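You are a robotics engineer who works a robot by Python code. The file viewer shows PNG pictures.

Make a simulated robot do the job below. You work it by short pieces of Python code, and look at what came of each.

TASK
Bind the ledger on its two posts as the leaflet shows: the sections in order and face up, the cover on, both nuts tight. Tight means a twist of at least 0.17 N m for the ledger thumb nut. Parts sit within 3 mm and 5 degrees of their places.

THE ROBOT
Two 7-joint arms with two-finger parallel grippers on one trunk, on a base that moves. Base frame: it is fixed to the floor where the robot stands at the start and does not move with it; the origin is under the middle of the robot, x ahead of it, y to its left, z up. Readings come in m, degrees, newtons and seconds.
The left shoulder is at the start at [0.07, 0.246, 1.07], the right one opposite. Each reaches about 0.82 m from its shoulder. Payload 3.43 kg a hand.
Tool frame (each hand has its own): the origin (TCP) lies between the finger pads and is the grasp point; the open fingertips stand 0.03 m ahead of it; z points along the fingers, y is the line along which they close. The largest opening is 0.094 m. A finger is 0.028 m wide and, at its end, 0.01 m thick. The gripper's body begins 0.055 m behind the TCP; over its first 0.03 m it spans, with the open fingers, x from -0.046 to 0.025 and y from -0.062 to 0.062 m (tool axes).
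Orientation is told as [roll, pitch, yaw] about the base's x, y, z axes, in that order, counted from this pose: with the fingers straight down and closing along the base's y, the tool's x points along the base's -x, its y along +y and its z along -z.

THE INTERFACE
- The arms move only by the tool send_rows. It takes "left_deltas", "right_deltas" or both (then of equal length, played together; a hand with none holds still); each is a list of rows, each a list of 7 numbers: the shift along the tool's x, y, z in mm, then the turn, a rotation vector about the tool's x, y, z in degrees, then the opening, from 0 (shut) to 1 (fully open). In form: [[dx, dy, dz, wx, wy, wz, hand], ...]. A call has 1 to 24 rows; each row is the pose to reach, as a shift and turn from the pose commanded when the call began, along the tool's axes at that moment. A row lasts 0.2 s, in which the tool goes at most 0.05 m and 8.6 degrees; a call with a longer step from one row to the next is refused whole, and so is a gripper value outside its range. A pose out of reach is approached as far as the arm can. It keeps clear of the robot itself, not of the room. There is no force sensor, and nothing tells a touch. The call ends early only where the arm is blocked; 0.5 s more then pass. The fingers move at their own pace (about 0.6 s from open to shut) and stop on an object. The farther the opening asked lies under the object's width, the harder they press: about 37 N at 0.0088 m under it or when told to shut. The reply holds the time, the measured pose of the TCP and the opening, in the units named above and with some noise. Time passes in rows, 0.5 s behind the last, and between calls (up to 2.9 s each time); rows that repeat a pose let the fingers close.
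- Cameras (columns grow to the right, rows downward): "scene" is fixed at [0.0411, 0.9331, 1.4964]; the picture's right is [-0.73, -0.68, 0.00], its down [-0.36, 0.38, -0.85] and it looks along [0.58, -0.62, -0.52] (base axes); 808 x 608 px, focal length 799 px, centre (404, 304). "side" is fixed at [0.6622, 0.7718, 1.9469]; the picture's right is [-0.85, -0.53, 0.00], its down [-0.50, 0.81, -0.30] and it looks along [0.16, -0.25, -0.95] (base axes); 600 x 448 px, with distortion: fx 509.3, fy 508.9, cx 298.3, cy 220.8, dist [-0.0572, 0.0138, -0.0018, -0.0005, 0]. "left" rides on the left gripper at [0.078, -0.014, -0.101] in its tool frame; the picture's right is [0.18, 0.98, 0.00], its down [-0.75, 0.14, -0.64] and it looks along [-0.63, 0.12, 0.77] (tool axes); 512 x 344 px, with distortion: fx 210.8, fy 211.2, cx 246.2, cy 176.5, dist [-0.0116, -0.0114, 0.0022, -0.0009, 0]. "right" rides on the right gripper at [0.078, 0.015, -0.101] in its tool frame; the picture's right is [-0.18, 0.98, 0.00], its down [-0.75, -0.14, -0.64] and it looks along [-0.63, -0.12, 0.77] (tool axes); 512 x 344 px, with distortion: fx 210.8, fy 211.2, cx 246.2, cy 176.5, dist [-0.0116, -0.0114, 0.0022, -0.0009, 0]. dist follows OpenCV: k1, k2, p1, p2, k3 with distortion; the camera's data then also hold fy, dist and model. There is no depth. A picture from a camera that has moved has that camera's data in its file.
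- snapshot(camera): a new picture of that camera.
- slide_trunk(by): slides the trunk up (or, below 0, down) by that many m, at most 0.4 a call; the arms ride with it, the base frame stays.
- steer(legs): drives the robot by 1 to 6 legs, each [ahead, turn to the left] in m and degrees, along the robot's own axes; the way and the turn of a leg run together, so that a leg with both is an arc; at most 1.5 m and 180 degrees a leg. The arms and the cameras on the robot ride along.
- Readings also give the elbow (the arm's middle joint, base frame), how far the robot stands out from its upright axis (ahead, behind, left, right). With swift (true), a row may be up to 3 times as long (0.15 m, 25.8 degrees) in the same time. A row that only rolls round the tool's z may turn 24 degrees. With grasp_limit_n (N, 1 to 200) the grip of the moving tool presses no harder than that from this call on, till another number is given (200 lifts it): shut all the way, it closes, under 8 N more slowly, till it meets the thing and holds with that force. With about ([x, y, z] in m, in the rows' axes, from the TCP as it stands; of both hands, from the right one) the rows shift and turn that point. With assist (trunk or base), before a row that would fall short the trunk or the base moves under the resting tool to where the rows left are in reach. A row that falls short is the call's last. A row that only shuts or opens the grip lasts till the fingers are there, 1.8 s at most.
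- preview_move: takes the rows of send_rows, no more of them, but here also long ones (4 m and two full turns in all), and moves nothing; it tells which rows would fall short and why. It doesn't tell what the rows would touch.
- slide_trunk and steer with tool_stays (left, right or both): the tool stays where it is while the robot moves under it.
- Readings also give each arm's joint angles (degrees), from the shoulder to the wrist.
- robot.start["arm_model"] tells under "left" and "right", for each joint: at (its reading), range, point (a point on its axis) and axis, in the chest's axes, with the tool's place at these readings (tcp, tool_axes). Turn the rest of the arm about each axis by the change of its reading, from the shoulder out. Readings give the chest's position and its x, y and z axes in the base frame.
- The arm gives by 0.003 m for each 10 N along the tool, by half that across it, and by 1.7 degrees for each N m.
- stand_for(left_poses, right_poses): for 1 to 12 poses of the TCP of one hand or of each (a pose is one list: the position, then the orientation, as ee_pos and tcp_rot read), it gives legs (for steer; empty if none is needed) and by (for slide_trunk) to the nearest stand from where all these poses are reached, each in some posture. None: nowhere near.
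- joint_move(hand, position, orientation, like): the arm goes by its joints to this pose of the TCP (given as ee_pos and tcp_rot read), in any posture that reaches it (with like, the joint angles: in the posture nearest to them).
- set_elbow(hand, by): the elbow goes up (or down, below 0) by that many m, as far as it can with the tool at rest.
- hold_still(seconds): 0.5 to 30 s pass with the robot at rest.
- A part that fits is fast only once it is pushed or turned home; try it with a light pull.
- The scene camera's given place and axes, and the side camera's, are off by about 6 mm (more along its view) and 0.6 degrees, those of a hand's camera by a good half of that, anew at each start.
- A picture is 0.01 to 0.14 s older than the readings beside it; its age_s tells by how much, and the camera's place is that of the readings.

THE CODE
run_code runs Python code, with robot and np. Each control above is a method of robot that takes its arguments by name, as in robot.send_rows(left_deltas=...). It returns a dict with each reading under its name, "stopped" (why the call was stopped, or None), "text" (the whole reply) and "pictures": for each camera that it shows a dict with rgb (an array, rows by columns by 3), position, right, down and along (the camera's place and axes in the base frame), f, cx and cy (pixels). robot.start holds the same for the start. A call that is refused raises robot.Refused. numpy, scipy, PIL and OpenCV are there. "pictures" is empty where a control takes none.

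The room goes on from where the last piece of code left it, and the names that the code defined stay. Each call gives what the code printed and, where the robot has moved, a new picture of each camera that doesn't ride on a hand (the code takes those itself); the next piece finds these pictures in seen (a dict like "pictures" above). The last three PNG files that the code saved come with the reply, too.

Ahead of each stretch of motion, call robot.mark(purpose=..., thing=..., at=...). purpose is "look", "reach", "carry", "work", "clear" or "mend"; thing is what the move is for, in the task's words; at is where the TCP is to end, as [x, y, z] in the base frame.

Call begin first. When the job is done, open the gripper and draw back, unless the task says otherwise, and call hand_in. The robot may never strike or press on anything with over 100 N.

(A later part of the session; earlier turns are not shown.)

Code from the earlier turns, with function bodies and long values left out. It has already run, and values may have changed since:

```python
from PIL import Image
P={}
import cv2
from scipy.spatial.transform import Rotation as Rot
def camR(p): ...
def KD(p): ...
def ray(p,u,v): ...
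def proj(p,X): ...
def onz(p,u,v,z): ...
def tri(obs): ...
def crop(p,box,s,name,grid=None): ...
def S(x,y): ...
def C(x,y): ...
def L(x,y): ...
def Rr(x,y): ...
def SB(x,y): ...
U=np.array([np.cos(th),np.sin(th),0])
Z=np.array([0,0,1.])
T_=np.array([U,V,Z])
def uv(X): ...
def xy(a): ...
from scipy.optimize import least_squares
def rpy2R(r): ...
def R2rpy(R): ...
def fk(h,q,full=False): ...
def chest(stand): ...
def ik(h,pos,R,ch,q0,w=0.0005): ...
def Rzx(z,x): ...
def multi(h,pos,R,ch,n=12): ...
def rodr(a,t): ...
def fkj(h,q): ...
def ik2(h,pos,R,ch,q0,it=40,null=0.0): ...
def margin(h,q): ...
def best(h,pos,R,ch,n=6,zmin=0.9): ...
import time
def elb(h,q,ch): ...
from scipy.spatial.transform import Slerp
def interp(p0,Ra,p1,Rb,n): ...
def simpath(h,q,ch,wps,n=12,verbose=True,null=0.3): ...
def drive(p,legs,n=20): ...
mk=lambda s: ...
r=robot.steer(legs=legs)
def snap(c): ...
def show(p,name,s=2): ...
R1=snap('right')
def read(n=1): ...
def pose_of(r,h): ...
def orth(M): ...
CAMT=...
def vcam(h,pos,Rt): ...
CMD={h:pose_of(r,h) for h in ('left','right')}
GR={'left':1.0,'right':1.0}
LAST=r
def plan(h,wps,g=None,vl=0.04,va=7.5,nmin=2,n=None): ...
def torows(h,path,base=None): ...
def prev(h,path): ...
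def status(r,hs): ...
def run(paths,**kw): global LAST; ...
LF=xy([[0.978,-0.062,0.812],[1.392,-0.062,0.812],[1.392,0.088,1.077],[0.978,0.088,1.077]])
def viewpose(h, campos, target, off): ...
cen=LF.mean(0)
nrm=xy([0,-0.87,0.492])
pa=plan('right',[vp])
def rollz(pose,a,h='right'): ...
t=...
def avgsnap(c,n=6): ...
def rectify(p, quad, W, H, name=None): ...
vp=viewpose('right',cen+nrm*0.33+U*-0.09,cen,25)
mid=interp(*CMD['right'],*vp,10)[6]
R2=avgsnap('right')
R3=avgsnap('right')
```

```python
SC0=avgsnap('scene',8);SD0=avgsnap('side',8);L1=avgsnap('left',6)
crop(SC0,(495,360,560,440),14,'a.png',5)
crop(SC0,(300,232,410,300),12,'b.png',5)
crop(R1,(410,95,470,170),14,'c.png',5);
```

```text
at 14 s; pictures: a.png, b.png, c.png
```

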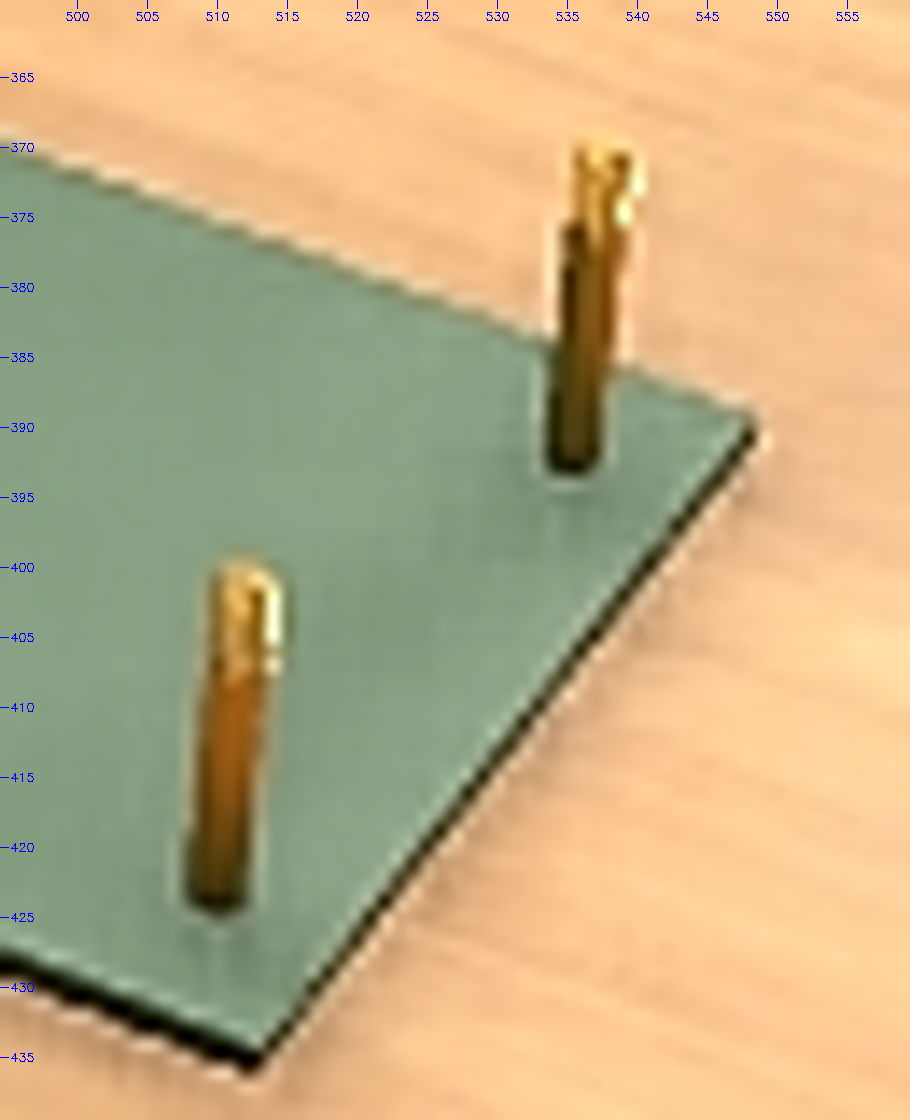

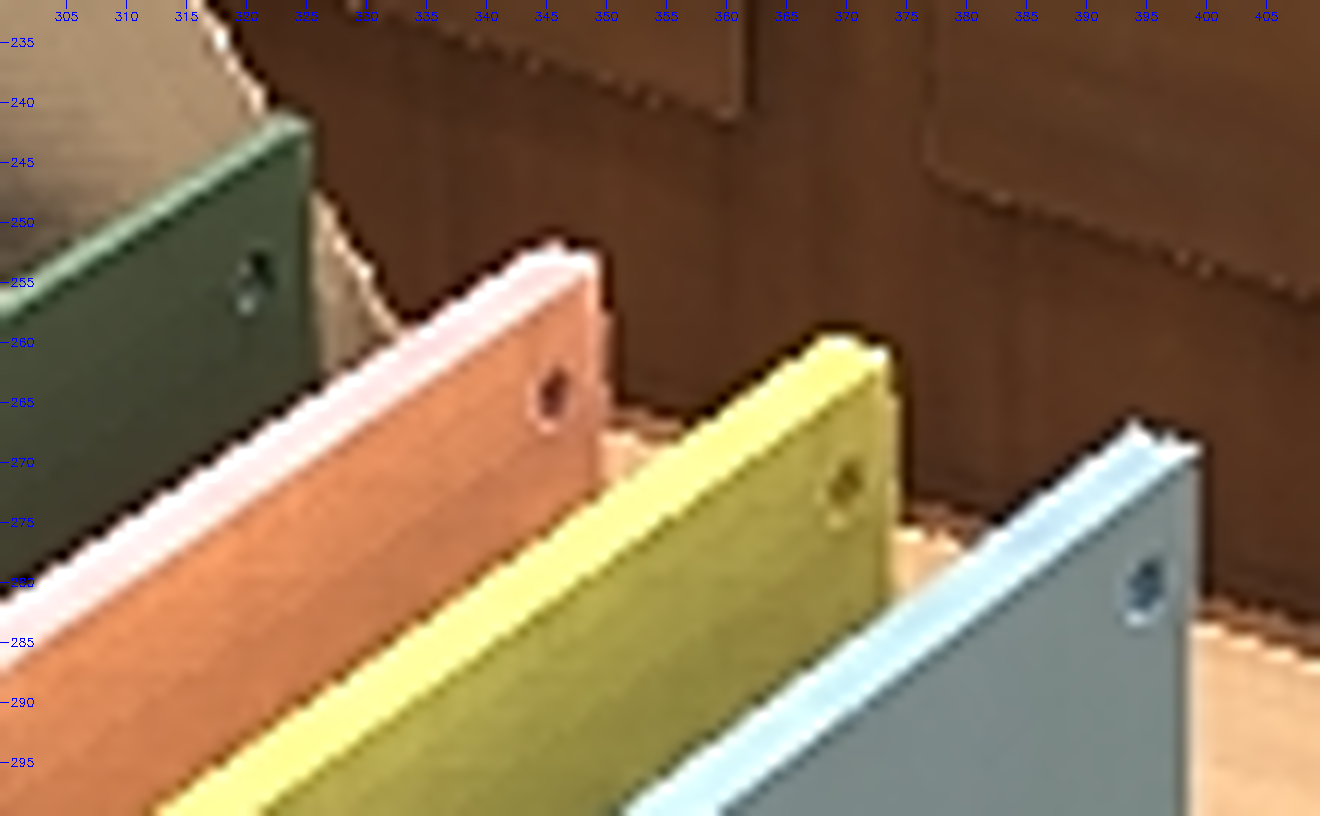

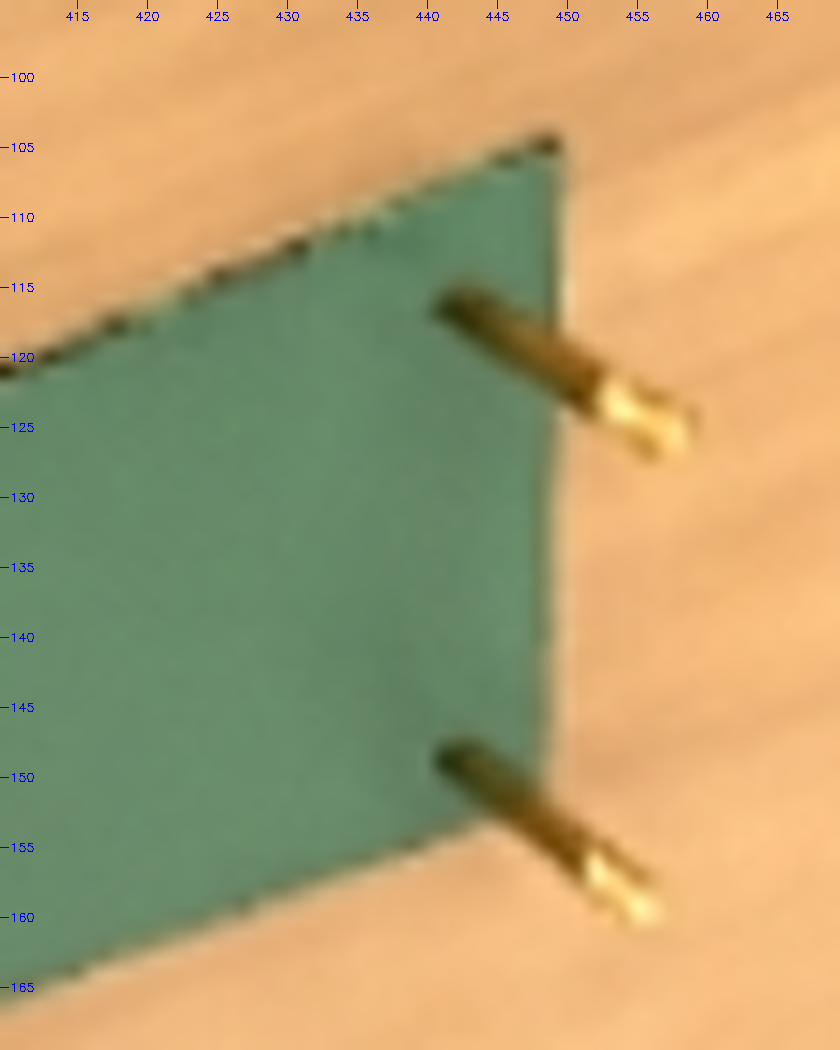

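```python
crop(R2,(320,0,512,180),7,'a.png',10)
crop(L1,(0,70,210,230),7,'b.png',10)
crop(R1,(230,95,470,225),6,'c.png',10);
```

```text
at 14 s; pictures: a.png, b.png, c.png
```

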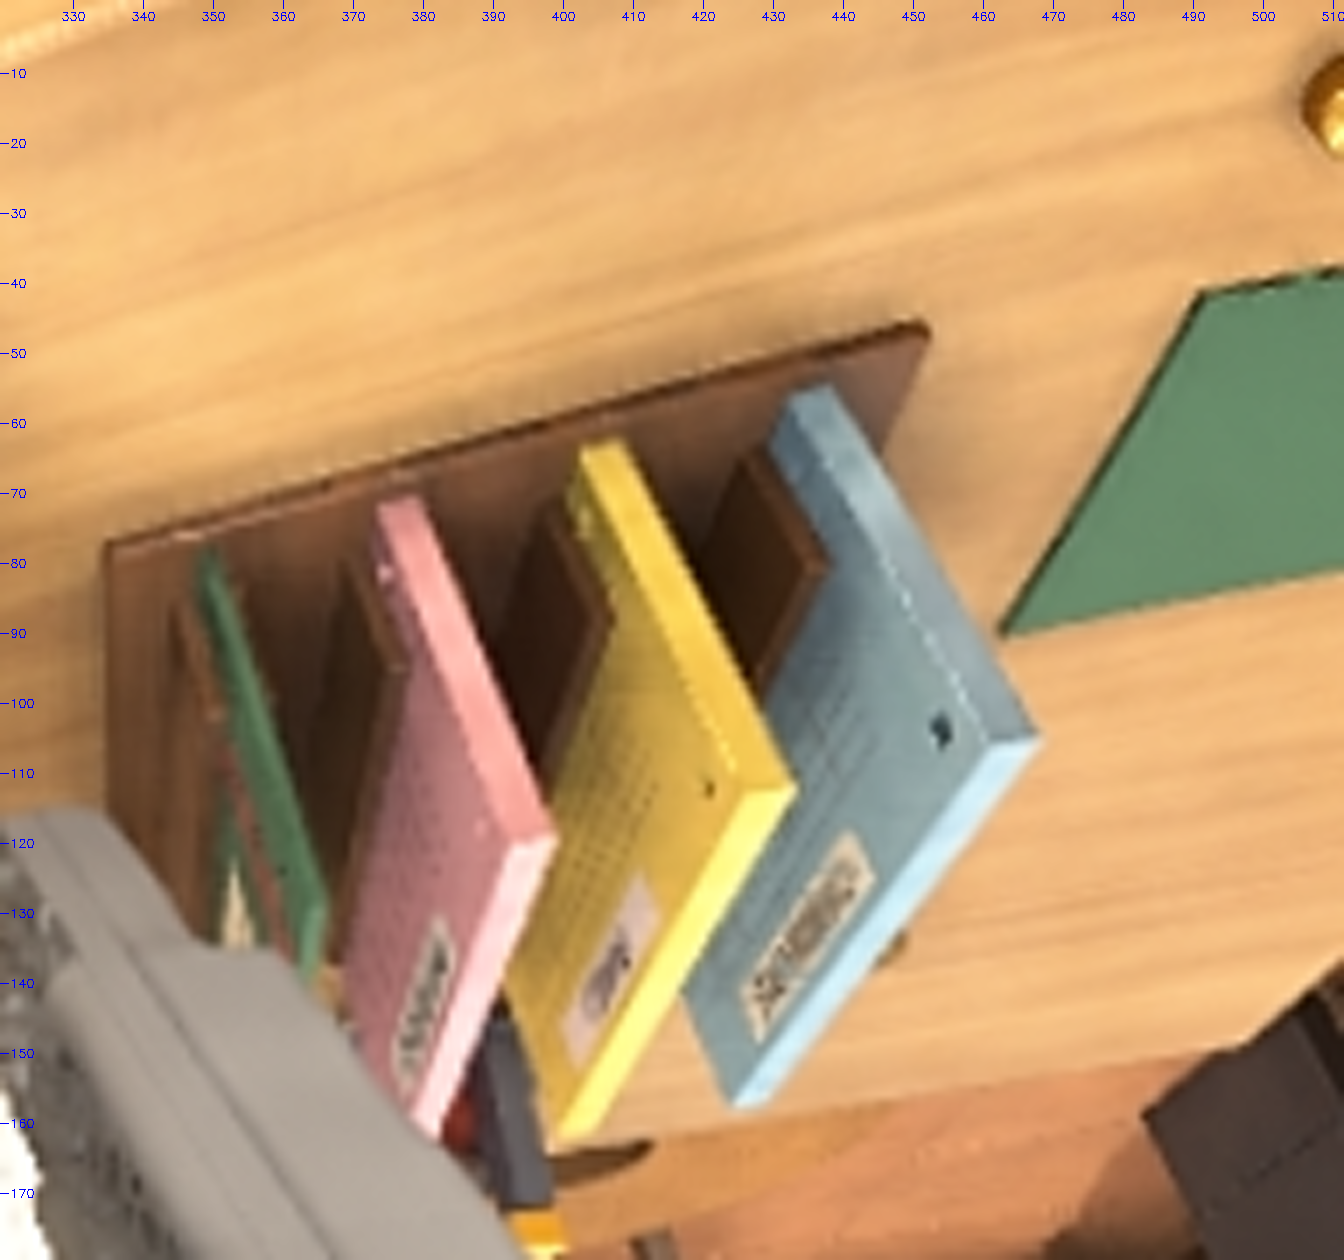

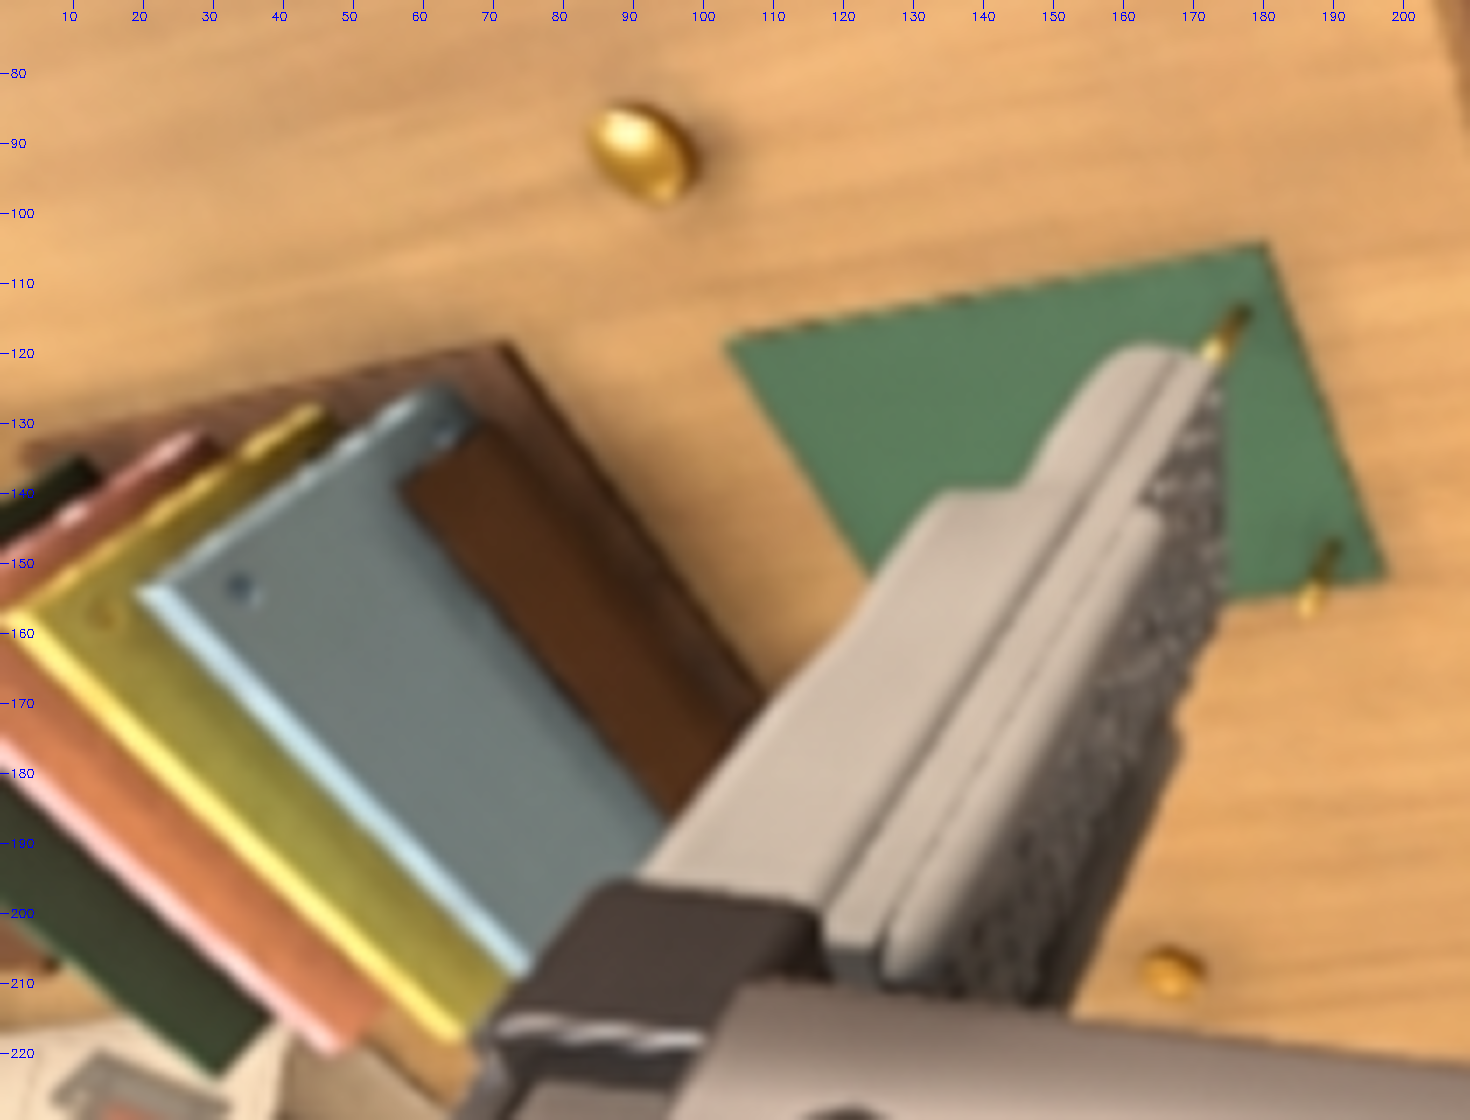

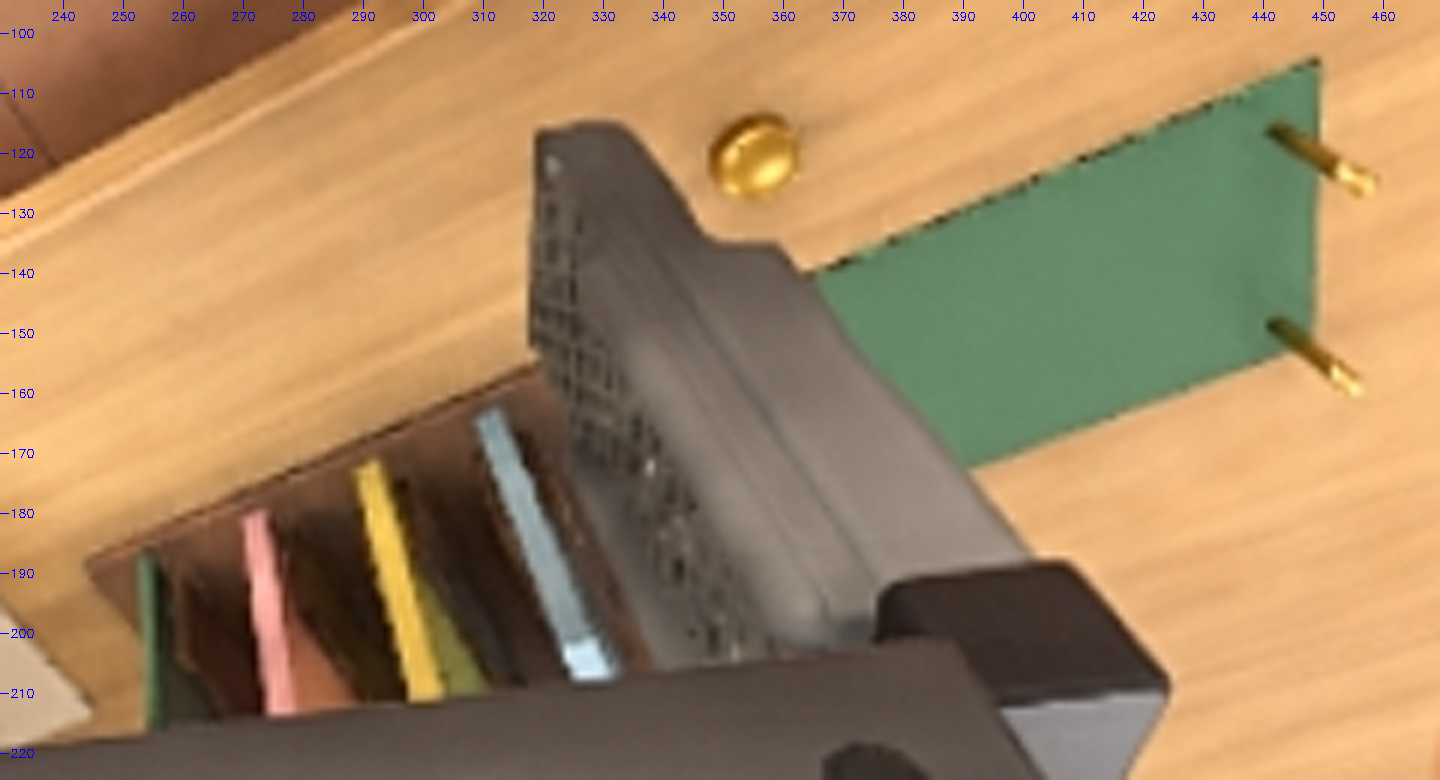

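```python
crop(R3,(380,0,512,150),7,'a.png',10)
crop(P['left'],(60,80,250,180),7,'b.png',10)
crop(SC0,(235,230,425,405),7,'c.png',10);
```

```text
at 14 s; pictures: a.png, b.png, c.png
```

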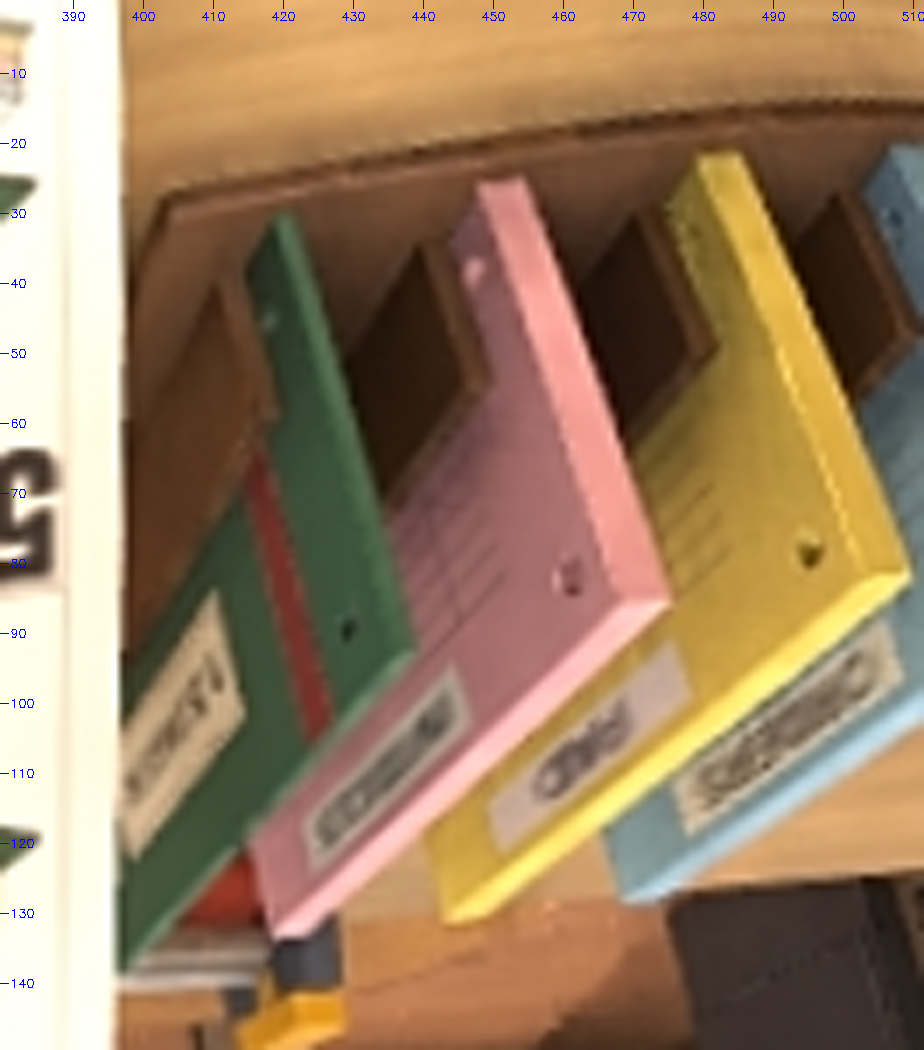

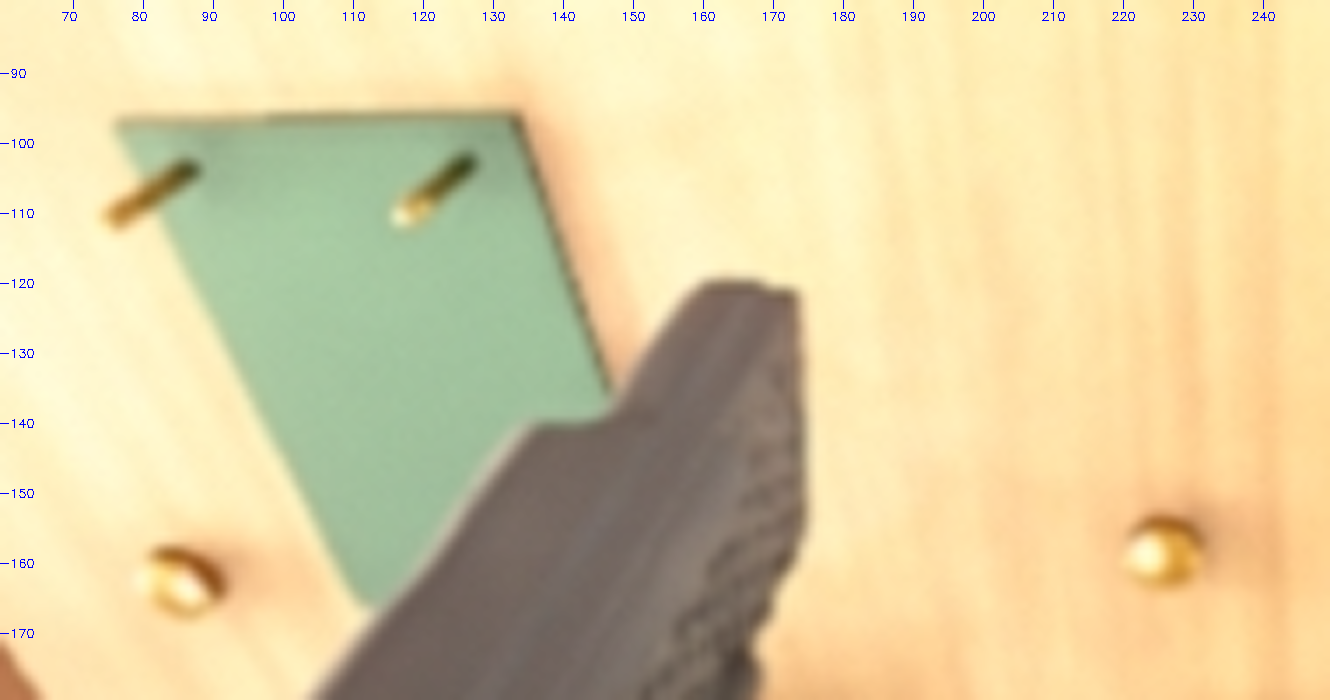

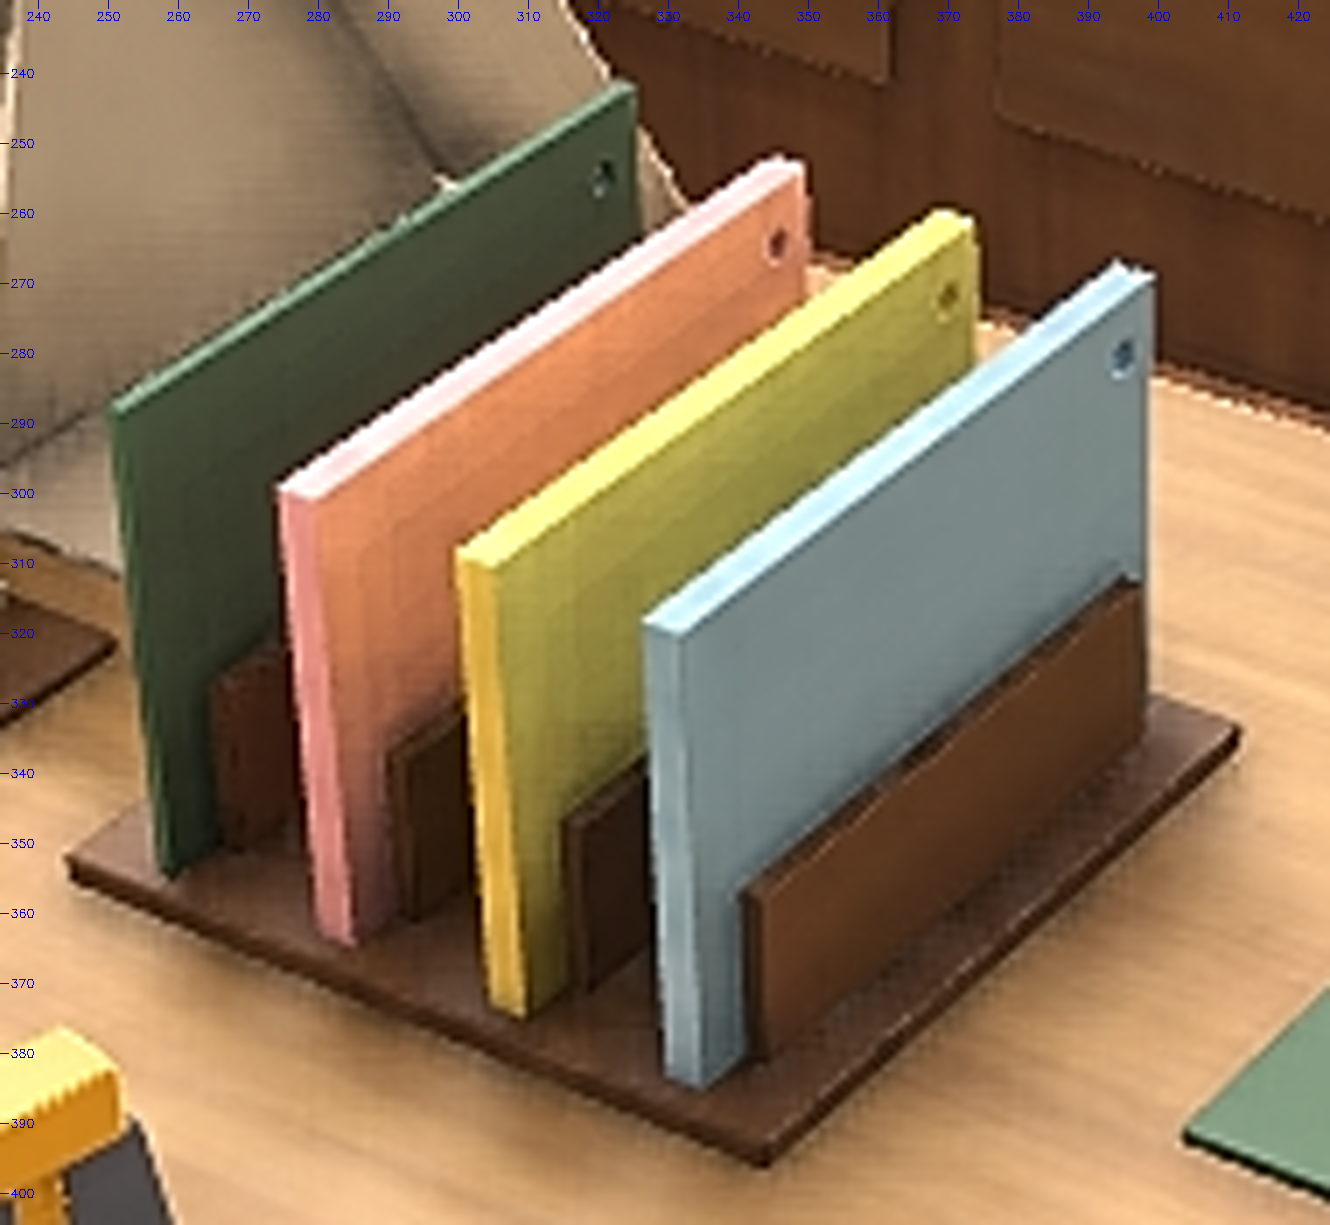

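```python
PICS={'sc':(SC0,'scene'),'sd':(SD0,'side'),'L0':(P['left'],'left'),'R0':(P['right'],'right'),'L1':(L1,'left'),'R1':(R1,'right'),'R2':(R2,'right'),'R3':(R3,'right')}
OBS=[]
def add(pic,org,s,d,sig=0.5):
    for k,(x,y) in d.items(): OBS.append((pic,k,org[0]+x/s-0.5,org[1]+y/s-0.5,sig))
add('sc',(235,230),7,{'b:11+':(645,622),'b:11-':(680,632),'b:10+':(667,1080),'b:10-':(701,1091),'b:01+':(1119,263),'b:01-':(1155,274),'b:h1-':(1124,358),
'y:11+':(457,553),'y:11-':(492,565),'y:10+':(490,1010),'y:10-':(523,1020),'y:01+':(941,208),'y:01-':(974,219),'y:h1-':(948,296),
'p:11+':(279,487),'p:11-':(313,498),'p:10+':(323,937),'p:10-':(355,947),'p:01+':(774,155),'p:01-':(804,165),'p:h1-':(777,244),
'g:11+':(107,407),'g:11-':(122,413),'g:10+':(158,872),'g:10-':(174,879),'g:01+':(619,81),'g:01-':(635,87),'g:h1-':(603,178),
'r:01':(764,1150),'r:00':(1240,727),'r:11':(66,858),'B:11':(1184,1131)})
add('sc',(495,360),14,{'P:1b':(217,897),'P:1t':(248,578),'P:0b':(573,458),'P:0t':(605,155),'B:01':(256,1050),'B:00':(757,415)})
add('sc',(230,220),4,{'n:1':(461,988)})
add('sc',(0,0),1,{'n:0':(471,336.5),'B:10':(445,353.3)},1.0)
add('R2',(320,0),7,{'b:00+':(790,392),'b:00-':(830,383),'b:01+':(987,747),'b:01-':(1043,735),'b:11+':(730,1107),'b:11-':(762,1105),'b:h1+':(941,728),
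'y:00+':(580,447),'y:00-':(622,438),'y:01+':(741,797),'y:01-':(798,786),'y:11+':(548,1143),'p:00+':(375,503),'p:00-':(414,494),'p:01+':(503,846),'p:01-':(558,836),
'g:00+':(195,552),'g:00-':(214,548),'g:01+':(304,914),'g:01-':(329,909),'r:00':(930,333),'r:10':(105,548),'B:10':(1203,296),'B:11':(1003,637)})
add('R3',(380,0),7,{'y:00+':(698,153),'y:00-':(740,153),'y:01+':(857,580),'y:01-':(912,574),'y:11+':(446,922),'p:00+':(480,181),'p:00-':(524,179),'p:01+':(612,603),'p:01-':(670,600),'p:11+':(272,937),'p:11-':(305,935),
'g:00+':(274,213),'g:00-':(294,212),'g:01+':(390,655),'g:01-':(416,651),'b:11+':(624,902),'r:10':(165,208),'p:h1+':(567,577),'y:h1+':(808,550)},0.7)
add('L1',(0,70),7,{'B:10':(723,342),'B:00':(1268,243),'B:01':(1388,578),'P:1t':(1306,606),'P:1b':(1333,547),'P:0b':(1242,314),'b:01+':(136,590),'b:01-':(165,587),'b:h1-':(240,587),'b:00-':(447,384),'y:11+':(440,1043),'p:11+':(322,1053),'r:00':(502,343),'n:0':(642,153),'n:1':(1172,972)},0.6)
add('R1',(230,95),6,{'b:00+':(474,415),'b:00-':(498,406),'b:01+':(562,646),'b:01-':(595,636),'y:00+':(356,466),'y:00-':(379,458),'p:00+':(243,515),'p:00-':(265,508),'r:10':(86,565),'n:0':(756,156)})
add('R1',(410,95),14,{'B:00':(560,148),'P:0b':(460,305),'P:0t':(670,435),'P:1b':(460,762),'P:1t':(645,908)})
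add('L0',(60,80),7,{'B:00':(114,122),'B:01':(516,118),'P:0b':(188,170),'P:0t':(116,217),'P:1b':(464,163),'P:1t':(402,215),'n:0':(186,582),'n:1':(1164,552)})
add('R0',(0,0),2,{'n:1':(962,299),'n:0':(637,391),'B:01':(796,227),'P:1b':(779,247),'P:1t':(798,262)},0.8)
add('sd',(290,90),5,{'B:01':(954,697),'B:00':(1014,486),'B:11':(615,577),'B:10':(682,373),'P:1t':(964,635),'P:1b':(939,657),'P:0t':(1006,484),'P:0b':(981,510),'n:1':(554,920),'n:0':(741,283),
'b:110':(440,518),'b:010':(553,198),'y:110':(340,484),'y:010':(458,165),'p:110':(245,450),'p:010':(365,131),'g:110':(149,414),'g:010':(274,92),'b:100':(410,600),'y:100':(320,567),'p:100':(229,536),'r:01':(451,628),'r:00':(560,313),'r:11':(91,500),'r:10':(213,191)})
PAR={}
def par(k,v,s): PAR[k]=(np.atleast_1d(np.array(v,float)),np.broadcast_to(np.array(s,float),np.atleast_1d(v).shape).copy())
for c in ('scene','side'): par('cam_'+c,np.zeros(6),[.005,.005,.008,.008,.008,.008])
for c in ('left','right'): par('cam_'+c,np.zeros(6),[.003,.003,.004,.005,.005,.005])
for k,(p,c) in PICS.items():
    if c in('left','right'): par('pic_'+k,np.zeros(6),[.0007]*3+[.0015]*3)
par('zt',0.81,0.02);par('B',[0.516,0.113,0,0.167,0.116,0.003],[.02,.02,.05,.01,.01,.0005]);par('P',[0.012,0.08,0.037],[.01,.01,.01])
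par('r',[0.748,0.136,0,0.18,0.175,0.006],[.02,.02,.05,.02,.02,.001]);par('dimS',[0.165,0.11,0.008,0.011],[.01,.01,.003,.005]);par('dimG',[0.167,0.116,0.004,0.012],[.01,.01,.003,.005])
for k,u in zip('bypg',(0.772,0.817,0.861,0.905)): par(k,[u,0.052,0,0],[.02,.02,.03,.03])
par('n0',[0.669,0.0],.02);par('n1',[0.66,0.335],.02);par('nh',0.011,0.002)
def rz(a): return np.array([[np.cos(a),-np.sin(a),0],[np.sin(a),np.cos(a),0],[0,0,1]])
def sheet_local(x,o,s):
    L_,W_,t_,hd=x['dimG' if o=='g' else 'dimS']
    a={'0':0,'1':L_,'h':hd}[s[0]]
    b=(int(s[1])-0.5)*(x['P'][1] if s[0]=='h' else W_)
    return np.array([a,b,{'+':.5,'-':-.5,'0':0}[s[2]]*t_])
def rack_frame(x,o):
    u,v,yw,ln=x[o];W_=x['dimG' if o=='g' else 'dimS'][1]
    R=rz(yw)@rodr([0,1,0],ln)@np.array([[0,0,1],[1,0,0],[0,1,0]])
    return xy(np.array([u,v,x['zt'][0]+x['r'][5]+W_/2])),T_.T@R
def point(x,k):
    o,s=k.split(':');zt=x['zt'][0]
    if o in 'bypg':
        p,R=rack_frame(x,o);return p+R@sheet_local(x,o,s)
    if o in 'Br':
        u,v,yw,L_,W_,t_=x[o];return xy(np.array([u,v,zt+t_])+rz(yw)@[int(s[0])*L_,(int(s[1])-.5)*W_,0])
    if o=='P':
        u,v,yw,L_,W_,t_=x['B'];d,sp,hh=x['P'];return xy(np.array([u,v,zt+t_])+rz(yw)@[d,(int(s[0])-.5)*sp,hh*(s[1]=='t')])
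    if o=='n': return xy(np.r_[x['n'+s],zt+x['nh'][0]/2])
def fixcam(p,e):
    q=dict(p);A=camR(p);A=orth(A)
    q['position']=np.array(p['position'])+A.T@e[:3];A2=cv2.Rodrigues(np.array(e[3:],float))[0]@A
    q['right'],q['down'],q['along']=A2;return q
def camof(x,k):
    p,c=PICS[k];return fixcam(p,x['cam_'+c]+x.get('pic_'+k,0))
def solve(resf,x0=None,keys=None,loss='soft_l1'):
    keys=keys or list(PAR);x0={**{k:PAR[k][0] for k in PAR},**(x0 or {})}
    def unp(z):
        x=dict(x0);i=0
        for k in keys: n=len(PAR[k][0]);x[k]=PAR[k][0]+z[i:i+n]*PAR[k][1];i+=n
        return x
    z0=np.concatenate([(x0[k]-PAR[k][0])/PAR[k][1] for k in keys])
    s=least_squares(lambda z:np.r_[resf(unp(z)),z],z0,loss=loss,f_scale=2.0,max_nfev=30)
    sd=np.sqrt(np.diag(np.linalg.inv(s.jac.T@s.jac)));SD={};i=0
    for k in keys: n=len(PAR[k][0]);SD[k]=sd[i:i+n]*PAR[k][1];i+=n
    return unp(s.x),SD
def res_pts(x):
    out=[];pc={}
    for pic in PICS:
        ob=[o for o in OBS if o[0]==pic]
        if not ob: continue
        for o in ob:
            if o[1] not in pc: pc[o[1]]=point(x,o[1])
        out.append(((proj(camof(x,pic),[pc[o[1]] for o in ob])-np.array([o[2:4] for o in ob]))/np.array([o[4] for o in ob])[:,None]).ravel())
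    return np.concatenate(out)
t0=time.time();XS,SD=solve(res_pts);print(time.time()-t0)
for k in XS: print(k,XS[k],'+-',SD[k])
rs=res_pts(XS).reshape(-1,2);ob=[o for pic in PICS for o in OBS if o[0]==pic]
print(np.sqrt((rs**2).mean()),[(o[0],o[1],e.round(1).tolist()) for o,e in zip(ob,rs) if np.abs(e).max()>2])
```

```text
4.8195695877075195
cam_scene [-0.0008  0.0035 -0.0031  0.0041  0.0039  0.0084] +- [0.003  0.003  0.0034 0.0024 0.0027 0.002 ]
cam_side [ 0.001   0.0008 -0.0012 -0.0014  0.0025 -0.0048] +- [0.0036 0.0037 0.0039 0.0031 0.003  0.0028]
cam_left [ 0.0015  0.0003 -0.0032  0.0014  0.0017 -0.0013] +- [0.0018 0.0019 0.0021 0.0032 0.0034 0.0028]
cam_right [ 0.0001  0.0022 -0.0044  0.0007  0.0013  0.0021] +- [0.0018 0.0018 0.0018 0.0023 0.0026 0.0025]
pic_L0 [ 0.0003  0.0002  0.      0.0004 -0.0003 -0.    ] +- [0.0007 0.0007 0.0007 0.0014 0.0014 0.0014]
pic_R0 [-0.0002 -0.0002 -0.     -0.0003  0.0005 -0.    ] +- [0.0007 0.0007 0.0007 0.0014 0.0014 0.0014]
pic_L1 [-0.0002 -0.0001 -0.0001 -0.0002  0.0004 -0.0001] +- [0.0007 0.0007 0.0007 0.0014 0.0014 0.0014]
pic_R1 [-0.0002  0.0002  0.0002  0.0003  0.0008  0.0011] +- [0.0006 0.0006 0.0006 0.0013 0.0013 0.0014]
pic_R2 [ 0.      0.0001  0.0003  0.0003 -0.0002 -0.0011] +- [0.0006 0.0006 0.0006 0.0013 0.0012 0.0014]
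pic_R3 [ 0.0004 -0.     -0.0006 -0.0002 -0.001   0.0002] +- [0.0007 0.0006 0.0007 0.0013 0.0014 0.0013]
zt [0.8022] +- [0.0024]
B [0.5177 0.112  0.0024 0.1682 0.1135 0.003 ] +- [0.001  0.0009 0.0035 0.0008 0.0007 0.0004]
P [0.0124 0.0798 0.0373] +- [0.0004 0.0006 0.0005]
r [0.7505 0.1338 0.0039 0.1828 0.1783 0.0063] +- [0.001  0.001  0.0041 0.0009 0.001  0.0006]
dimS [0.1653 0.1094 0.009  0.0109] +- [0.0007 0.0005 0.0002 0.0005]
dimG [0.1676 0.1153 0.0045 0.0122] +- [0.001  0.0006 0.0005 0.0012]
b [ 0.775   0.0507  0.004  -0.0008] +- [0.001  0.001  0.0035 0.0041]
y [0.8198 0.0512 0.0019 0.0078] +- [0.0011 0.0011 0.0037 0.0042]
p [0.8653 0.0512 0.0072 0.0036] +- [0.0012 0.0011 0.0037 0.0042]
g [ 0.9098  0.051   0.0041 -0.0006] +- [0.0012 0.0013 0.0047 0.0046]
n0 [0.6728 0.0011] +- [0.0011 0.0012]
n1 [0.6628 0.3382] +- [0.0011 0.0011]
nh [0.0108] +- [0.0012]
0.6987094075626199 [('sd', 'r:00', [1.6, -2.2]), ('R2', 'y:11+', [2.0, -1.4]), ('R2', 'r:10', [0.9, 3.0])]
at 14 s; pictures: none, as the robot has not moved
```

```python
def onplane(p,u_,v_,n,d):
    o,dr=ray(p,u_,v_);return o+dr*(d-n@o)/(n@dr)
cs=camof(XS,'sc');cd=camof(XS,'sd');cR2=camof(XS,'R2');cR3=camof(XS,'R3');cR1=camof(XS,'R1');cL1=camof(XS,'L1');cL0=camof(XS,'L0')
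zt=XS['zt'][0]
def cp(org,s,x,y): return org[0]+x/s-.5,org[1]+y/s-.5
# dividers
print('div blue +c', uv(onplane(cR2,*cp((320,0),7,822,562),U,0.7805)),uv(onplane(cR2,*cp((320,0),7,765,445),U,0.7805)))
print('div yel +c', uv(onplane(cR3,*cp((380,0),7,716,347),U,0.8255)),uv(onplane(cR3,*cp((380,0),7,655,213),U,0.8255)))
print('div blue -c', uv(onplane(cs,*cp((235,230),7,762,898),U,0.7655)),uv(onplane(cs,*cp((235,230),7,1140,590),U,0.7655)),uv(onplane(cL1,*cp((0,70),7,398,487),U,0.7685)))
# table edge
for p,pts in [(cs,[(626,357),(458,607),(545,478)]),(cd,[(529.5,147),(470,379)]),(cL1,[(192,9),(247,225)]),(cR1,[(489,1),(469,226)]),(cL0,[(0,65),(316,56)])]:
    print([uv(onz(p,*q,zt)).round(4).tolist() for q in pts])
# leaflet left edge
print('leaflet',uv(onz(cR2,511-525/2.5,343-785/2.5,zt)),uv(onz(cd,*SB(1000,330)[1:],zt)),uv(onz(cd,*SB(875,648)[1:],zt)),uv(onz(cR1,199.5,163.5,zt)),uv(tri([(cd,*SB(935,283)[1:]),(cs,270,152.5)])[0]))
# gripper in tool frame
ct=fixcam(vcam('left',np.zeros(3),np.eye(3)),XS['cam_left'])
ex,ey,ez=np.eye(3)
for nm,q,xx in [('housing L',(106.5,210.5),.025),('housing R',(372,240),.025),('housing Lb',(72,267),.025),('housing Rb',(396,293),.025),('tip in',(173.3,121),.014),('tip out',(160,120.3),.012),('step in',(146,138.5),.012),('step out',(134,139.7),.014),('block',(86,195.5),.016),('block2',(69,216),.016),('tipR in',(311,145),.014),('tipR out',(322,146.5),.012),('stepR',(342,172),.014),('blockR',(378,231),.016)]:
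    print(nm,onplane(ct,*q,ex,xx))
crop(L1,(50,100,420,310),4,'a.png',10);crop(SC0,(640,70,790,250),7,'b.png',10);
```

```text
div blue +c [0.7805 0.0671 0.8474] [0.7805 0.0644 0.8102]
div yel +c [0.8255 0.0649 0.8495] [0.8255 0.0669 0.8099]
div blue -c [0.7655 0.2    0.8486] [0.7655 0.0634 0.848 ] [0.7685 0.0645 0.8491]
[[0.4543, -0.083, 0.8022], [0.4482, 0.4358, 0.8022], [0.4504, 0.2165, 0.8022]]
[[0.4554, -0.085, 0.8022], [0.4475, 0.5053, 0.8022]]
[[0.4472, -0.0846, 0.8022], [0.449, 0.4562, 0.8022]]
[[0.4549, -0.0876, 0.8022], [0.4497, 0.5011, 0.8022]]
[[0.4528, -0.0644, 0.8022], [0.4509, 0.507, 0.8022]]
leaflet [ 0.9788 -0.064   0.8022] [ 0.982  -0.0685  0.8022] [0.978  0.1235 0.8022] [ 0.9799 -0.0615  0.8022] [0.9704 0.0863 1.0684]
housing L [ 0.025  -0.0453 -0.062 ]
housing R [ 0.025   0.0421 -0.0618]
housing Lb [ 0.025  -0.0449 -0.0796]
housing Rb [ 0.025   0.0412 -0.0794]
tip in [ 0.014  -0.0476  0.0207]
tip out [ 0.012  -0.0565  0.0225]
step in [ 0.012  -0.0569 -0.0007]
step out [ 0.014  -0.0608 -0.0065]
block [ 0.016  -0.0605 -0.0496]
block2 [ 0.016  -0.0607 -0.0592]
tipR in [0.014  0.0439 0.019 ]
tipR out [0.012  0.054  0.0233]
stepR [ 0.014   0.0567 -0.0071]
blockR [ 0.016   0.0565 -0.0499]
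at 14 s; pictures: a.png, b.png
```

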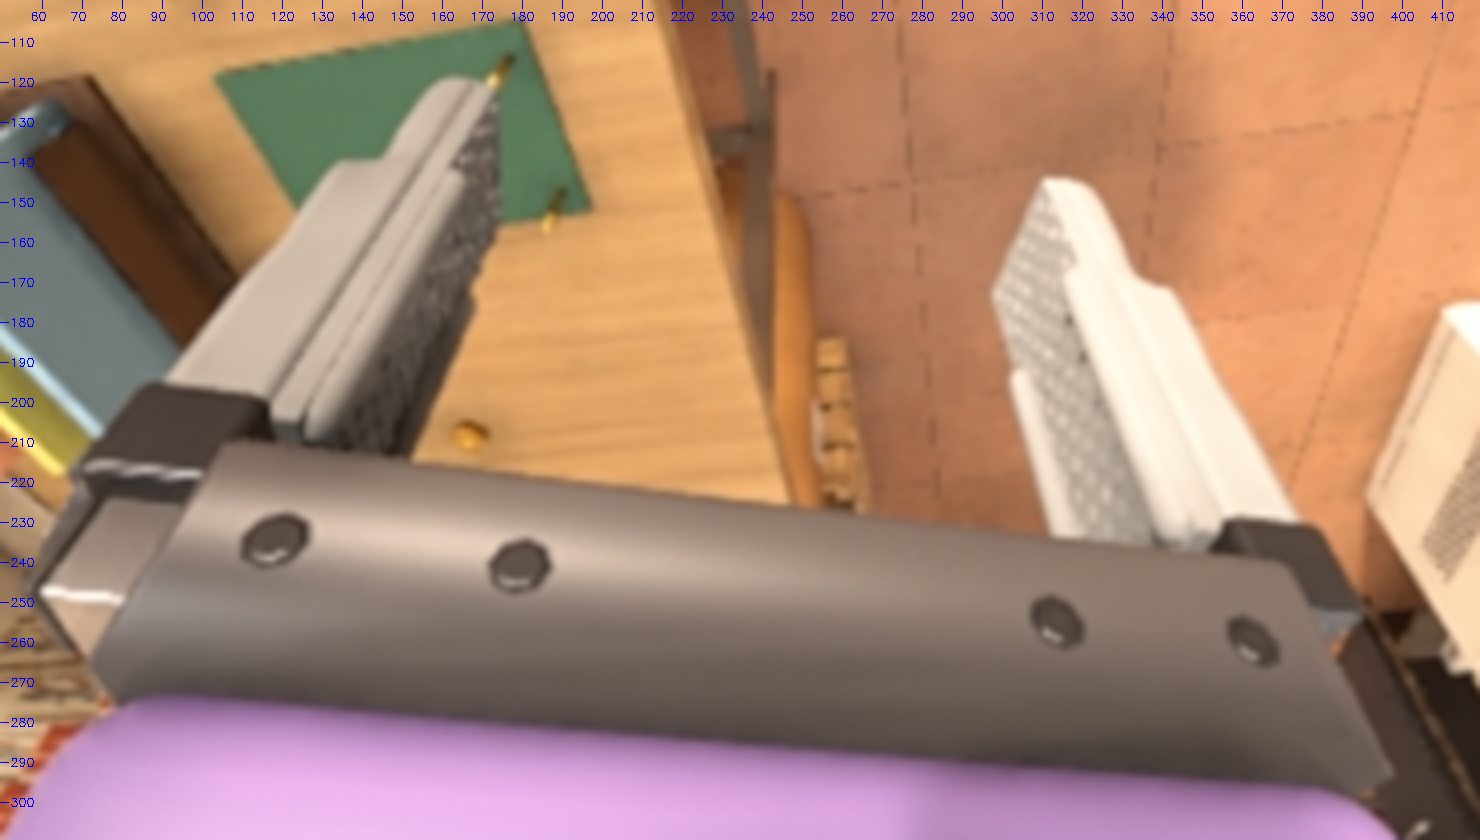

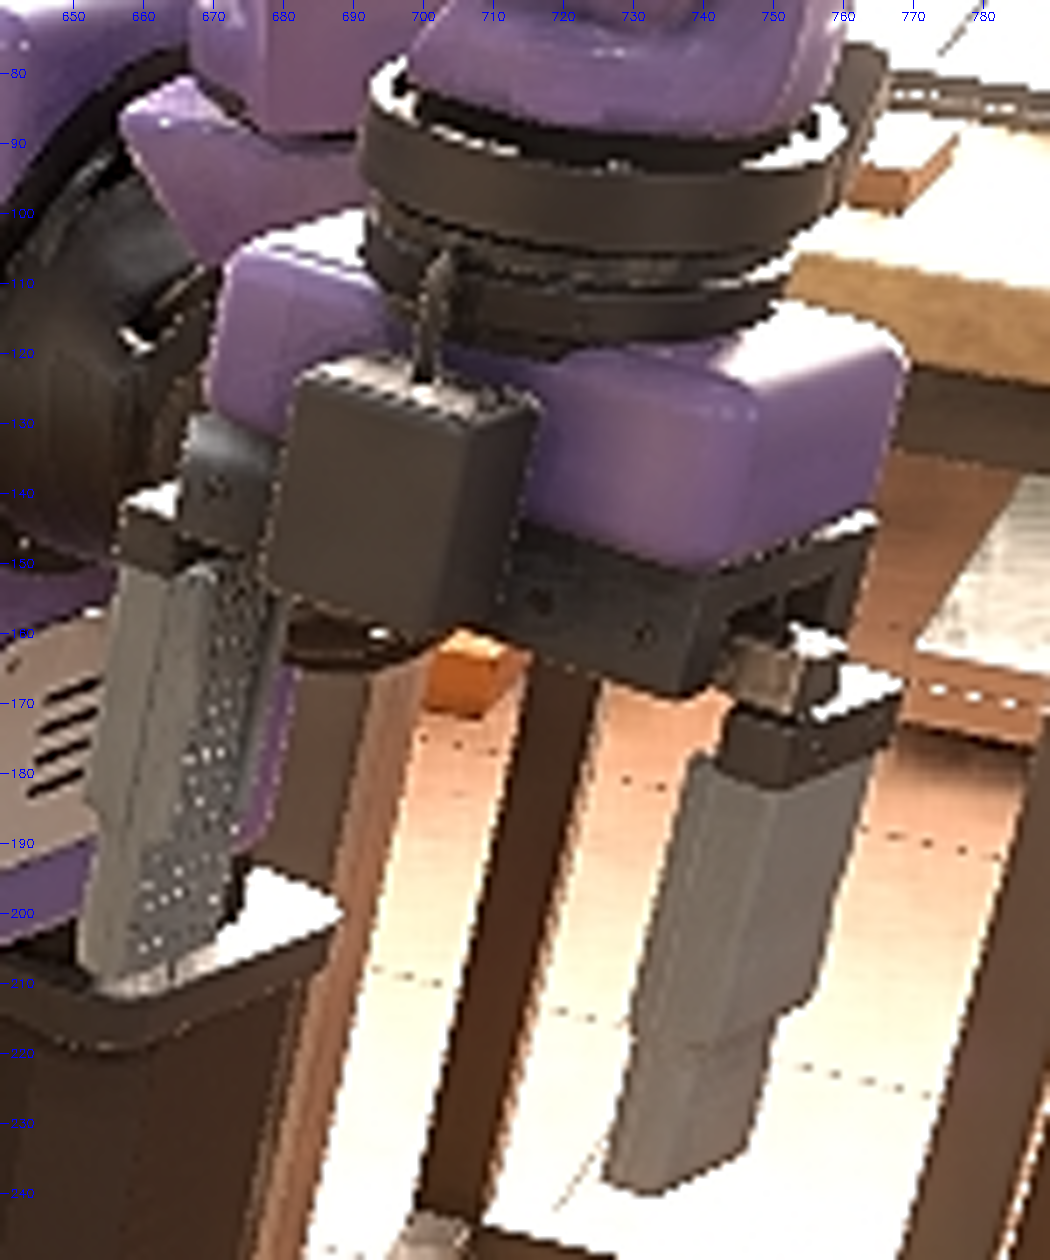

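```python
for h,c in (('left',None),('right',None)):
    for e in (np.zeros(6),XS['cam_'+h]):
        ct=fixcam(vcam(h,np.zeros(3),np.eye(3)),e)
        print(h,proj(ct,[[.014,-.047,.03],[-.014,-.047,.03],[.014,.047,.03],[-.014,.047,.03]]).round(1).tolist())
a=crop(L1,(145,110,195,190),10,'a.png',5);b=crop(L1,(285,130,335,210),10,'a.png',5)
Image.fromarray(np.hstack([a,b])).save('a.png')
a=crop(R1,(160,130,210,210),10,'b.png',5);b=crop(R1,(305,105,355,185),10,'b.png',5)
Image.fromarray(np.hstack([a,b])).save('b.png')
im=crop(P['scene'],(420,290,560,400),9,'c.png',10)
p0,Rr0=pose_of(robot.start,'left')
for x_ in (-.014,.014):
    for y_ in (-.057,-.047,.047,.057):
        q=proj(cs,p0+Rr0@[x_,y_,.03])[0];cv2.circle(im,(int((q[0]-420+.5)*9),int((q[1]-290+.5)*9)),3,(255,0,0),-1)
Image.fromarray(im).save('c.png')
```

```text
left [[178.4, 114.3], [179.1, 150.0], [314.7, 137.7], [301.0, 168.6]]
left [[177.9, 115.0], [178.7, 149.9], [311.5, 137.6], [298.4, 168.0]]
right [[176.8, 137.8], [190.6, 168.7], [312.9, 114.5], [312.4, 150.2]]
right [[179.0, 135.6], [192.2, 165.9], [311.1, 113.1], [310.8, 148.0]]
at 14 s; pictures: a.png, b.png, c.png
```

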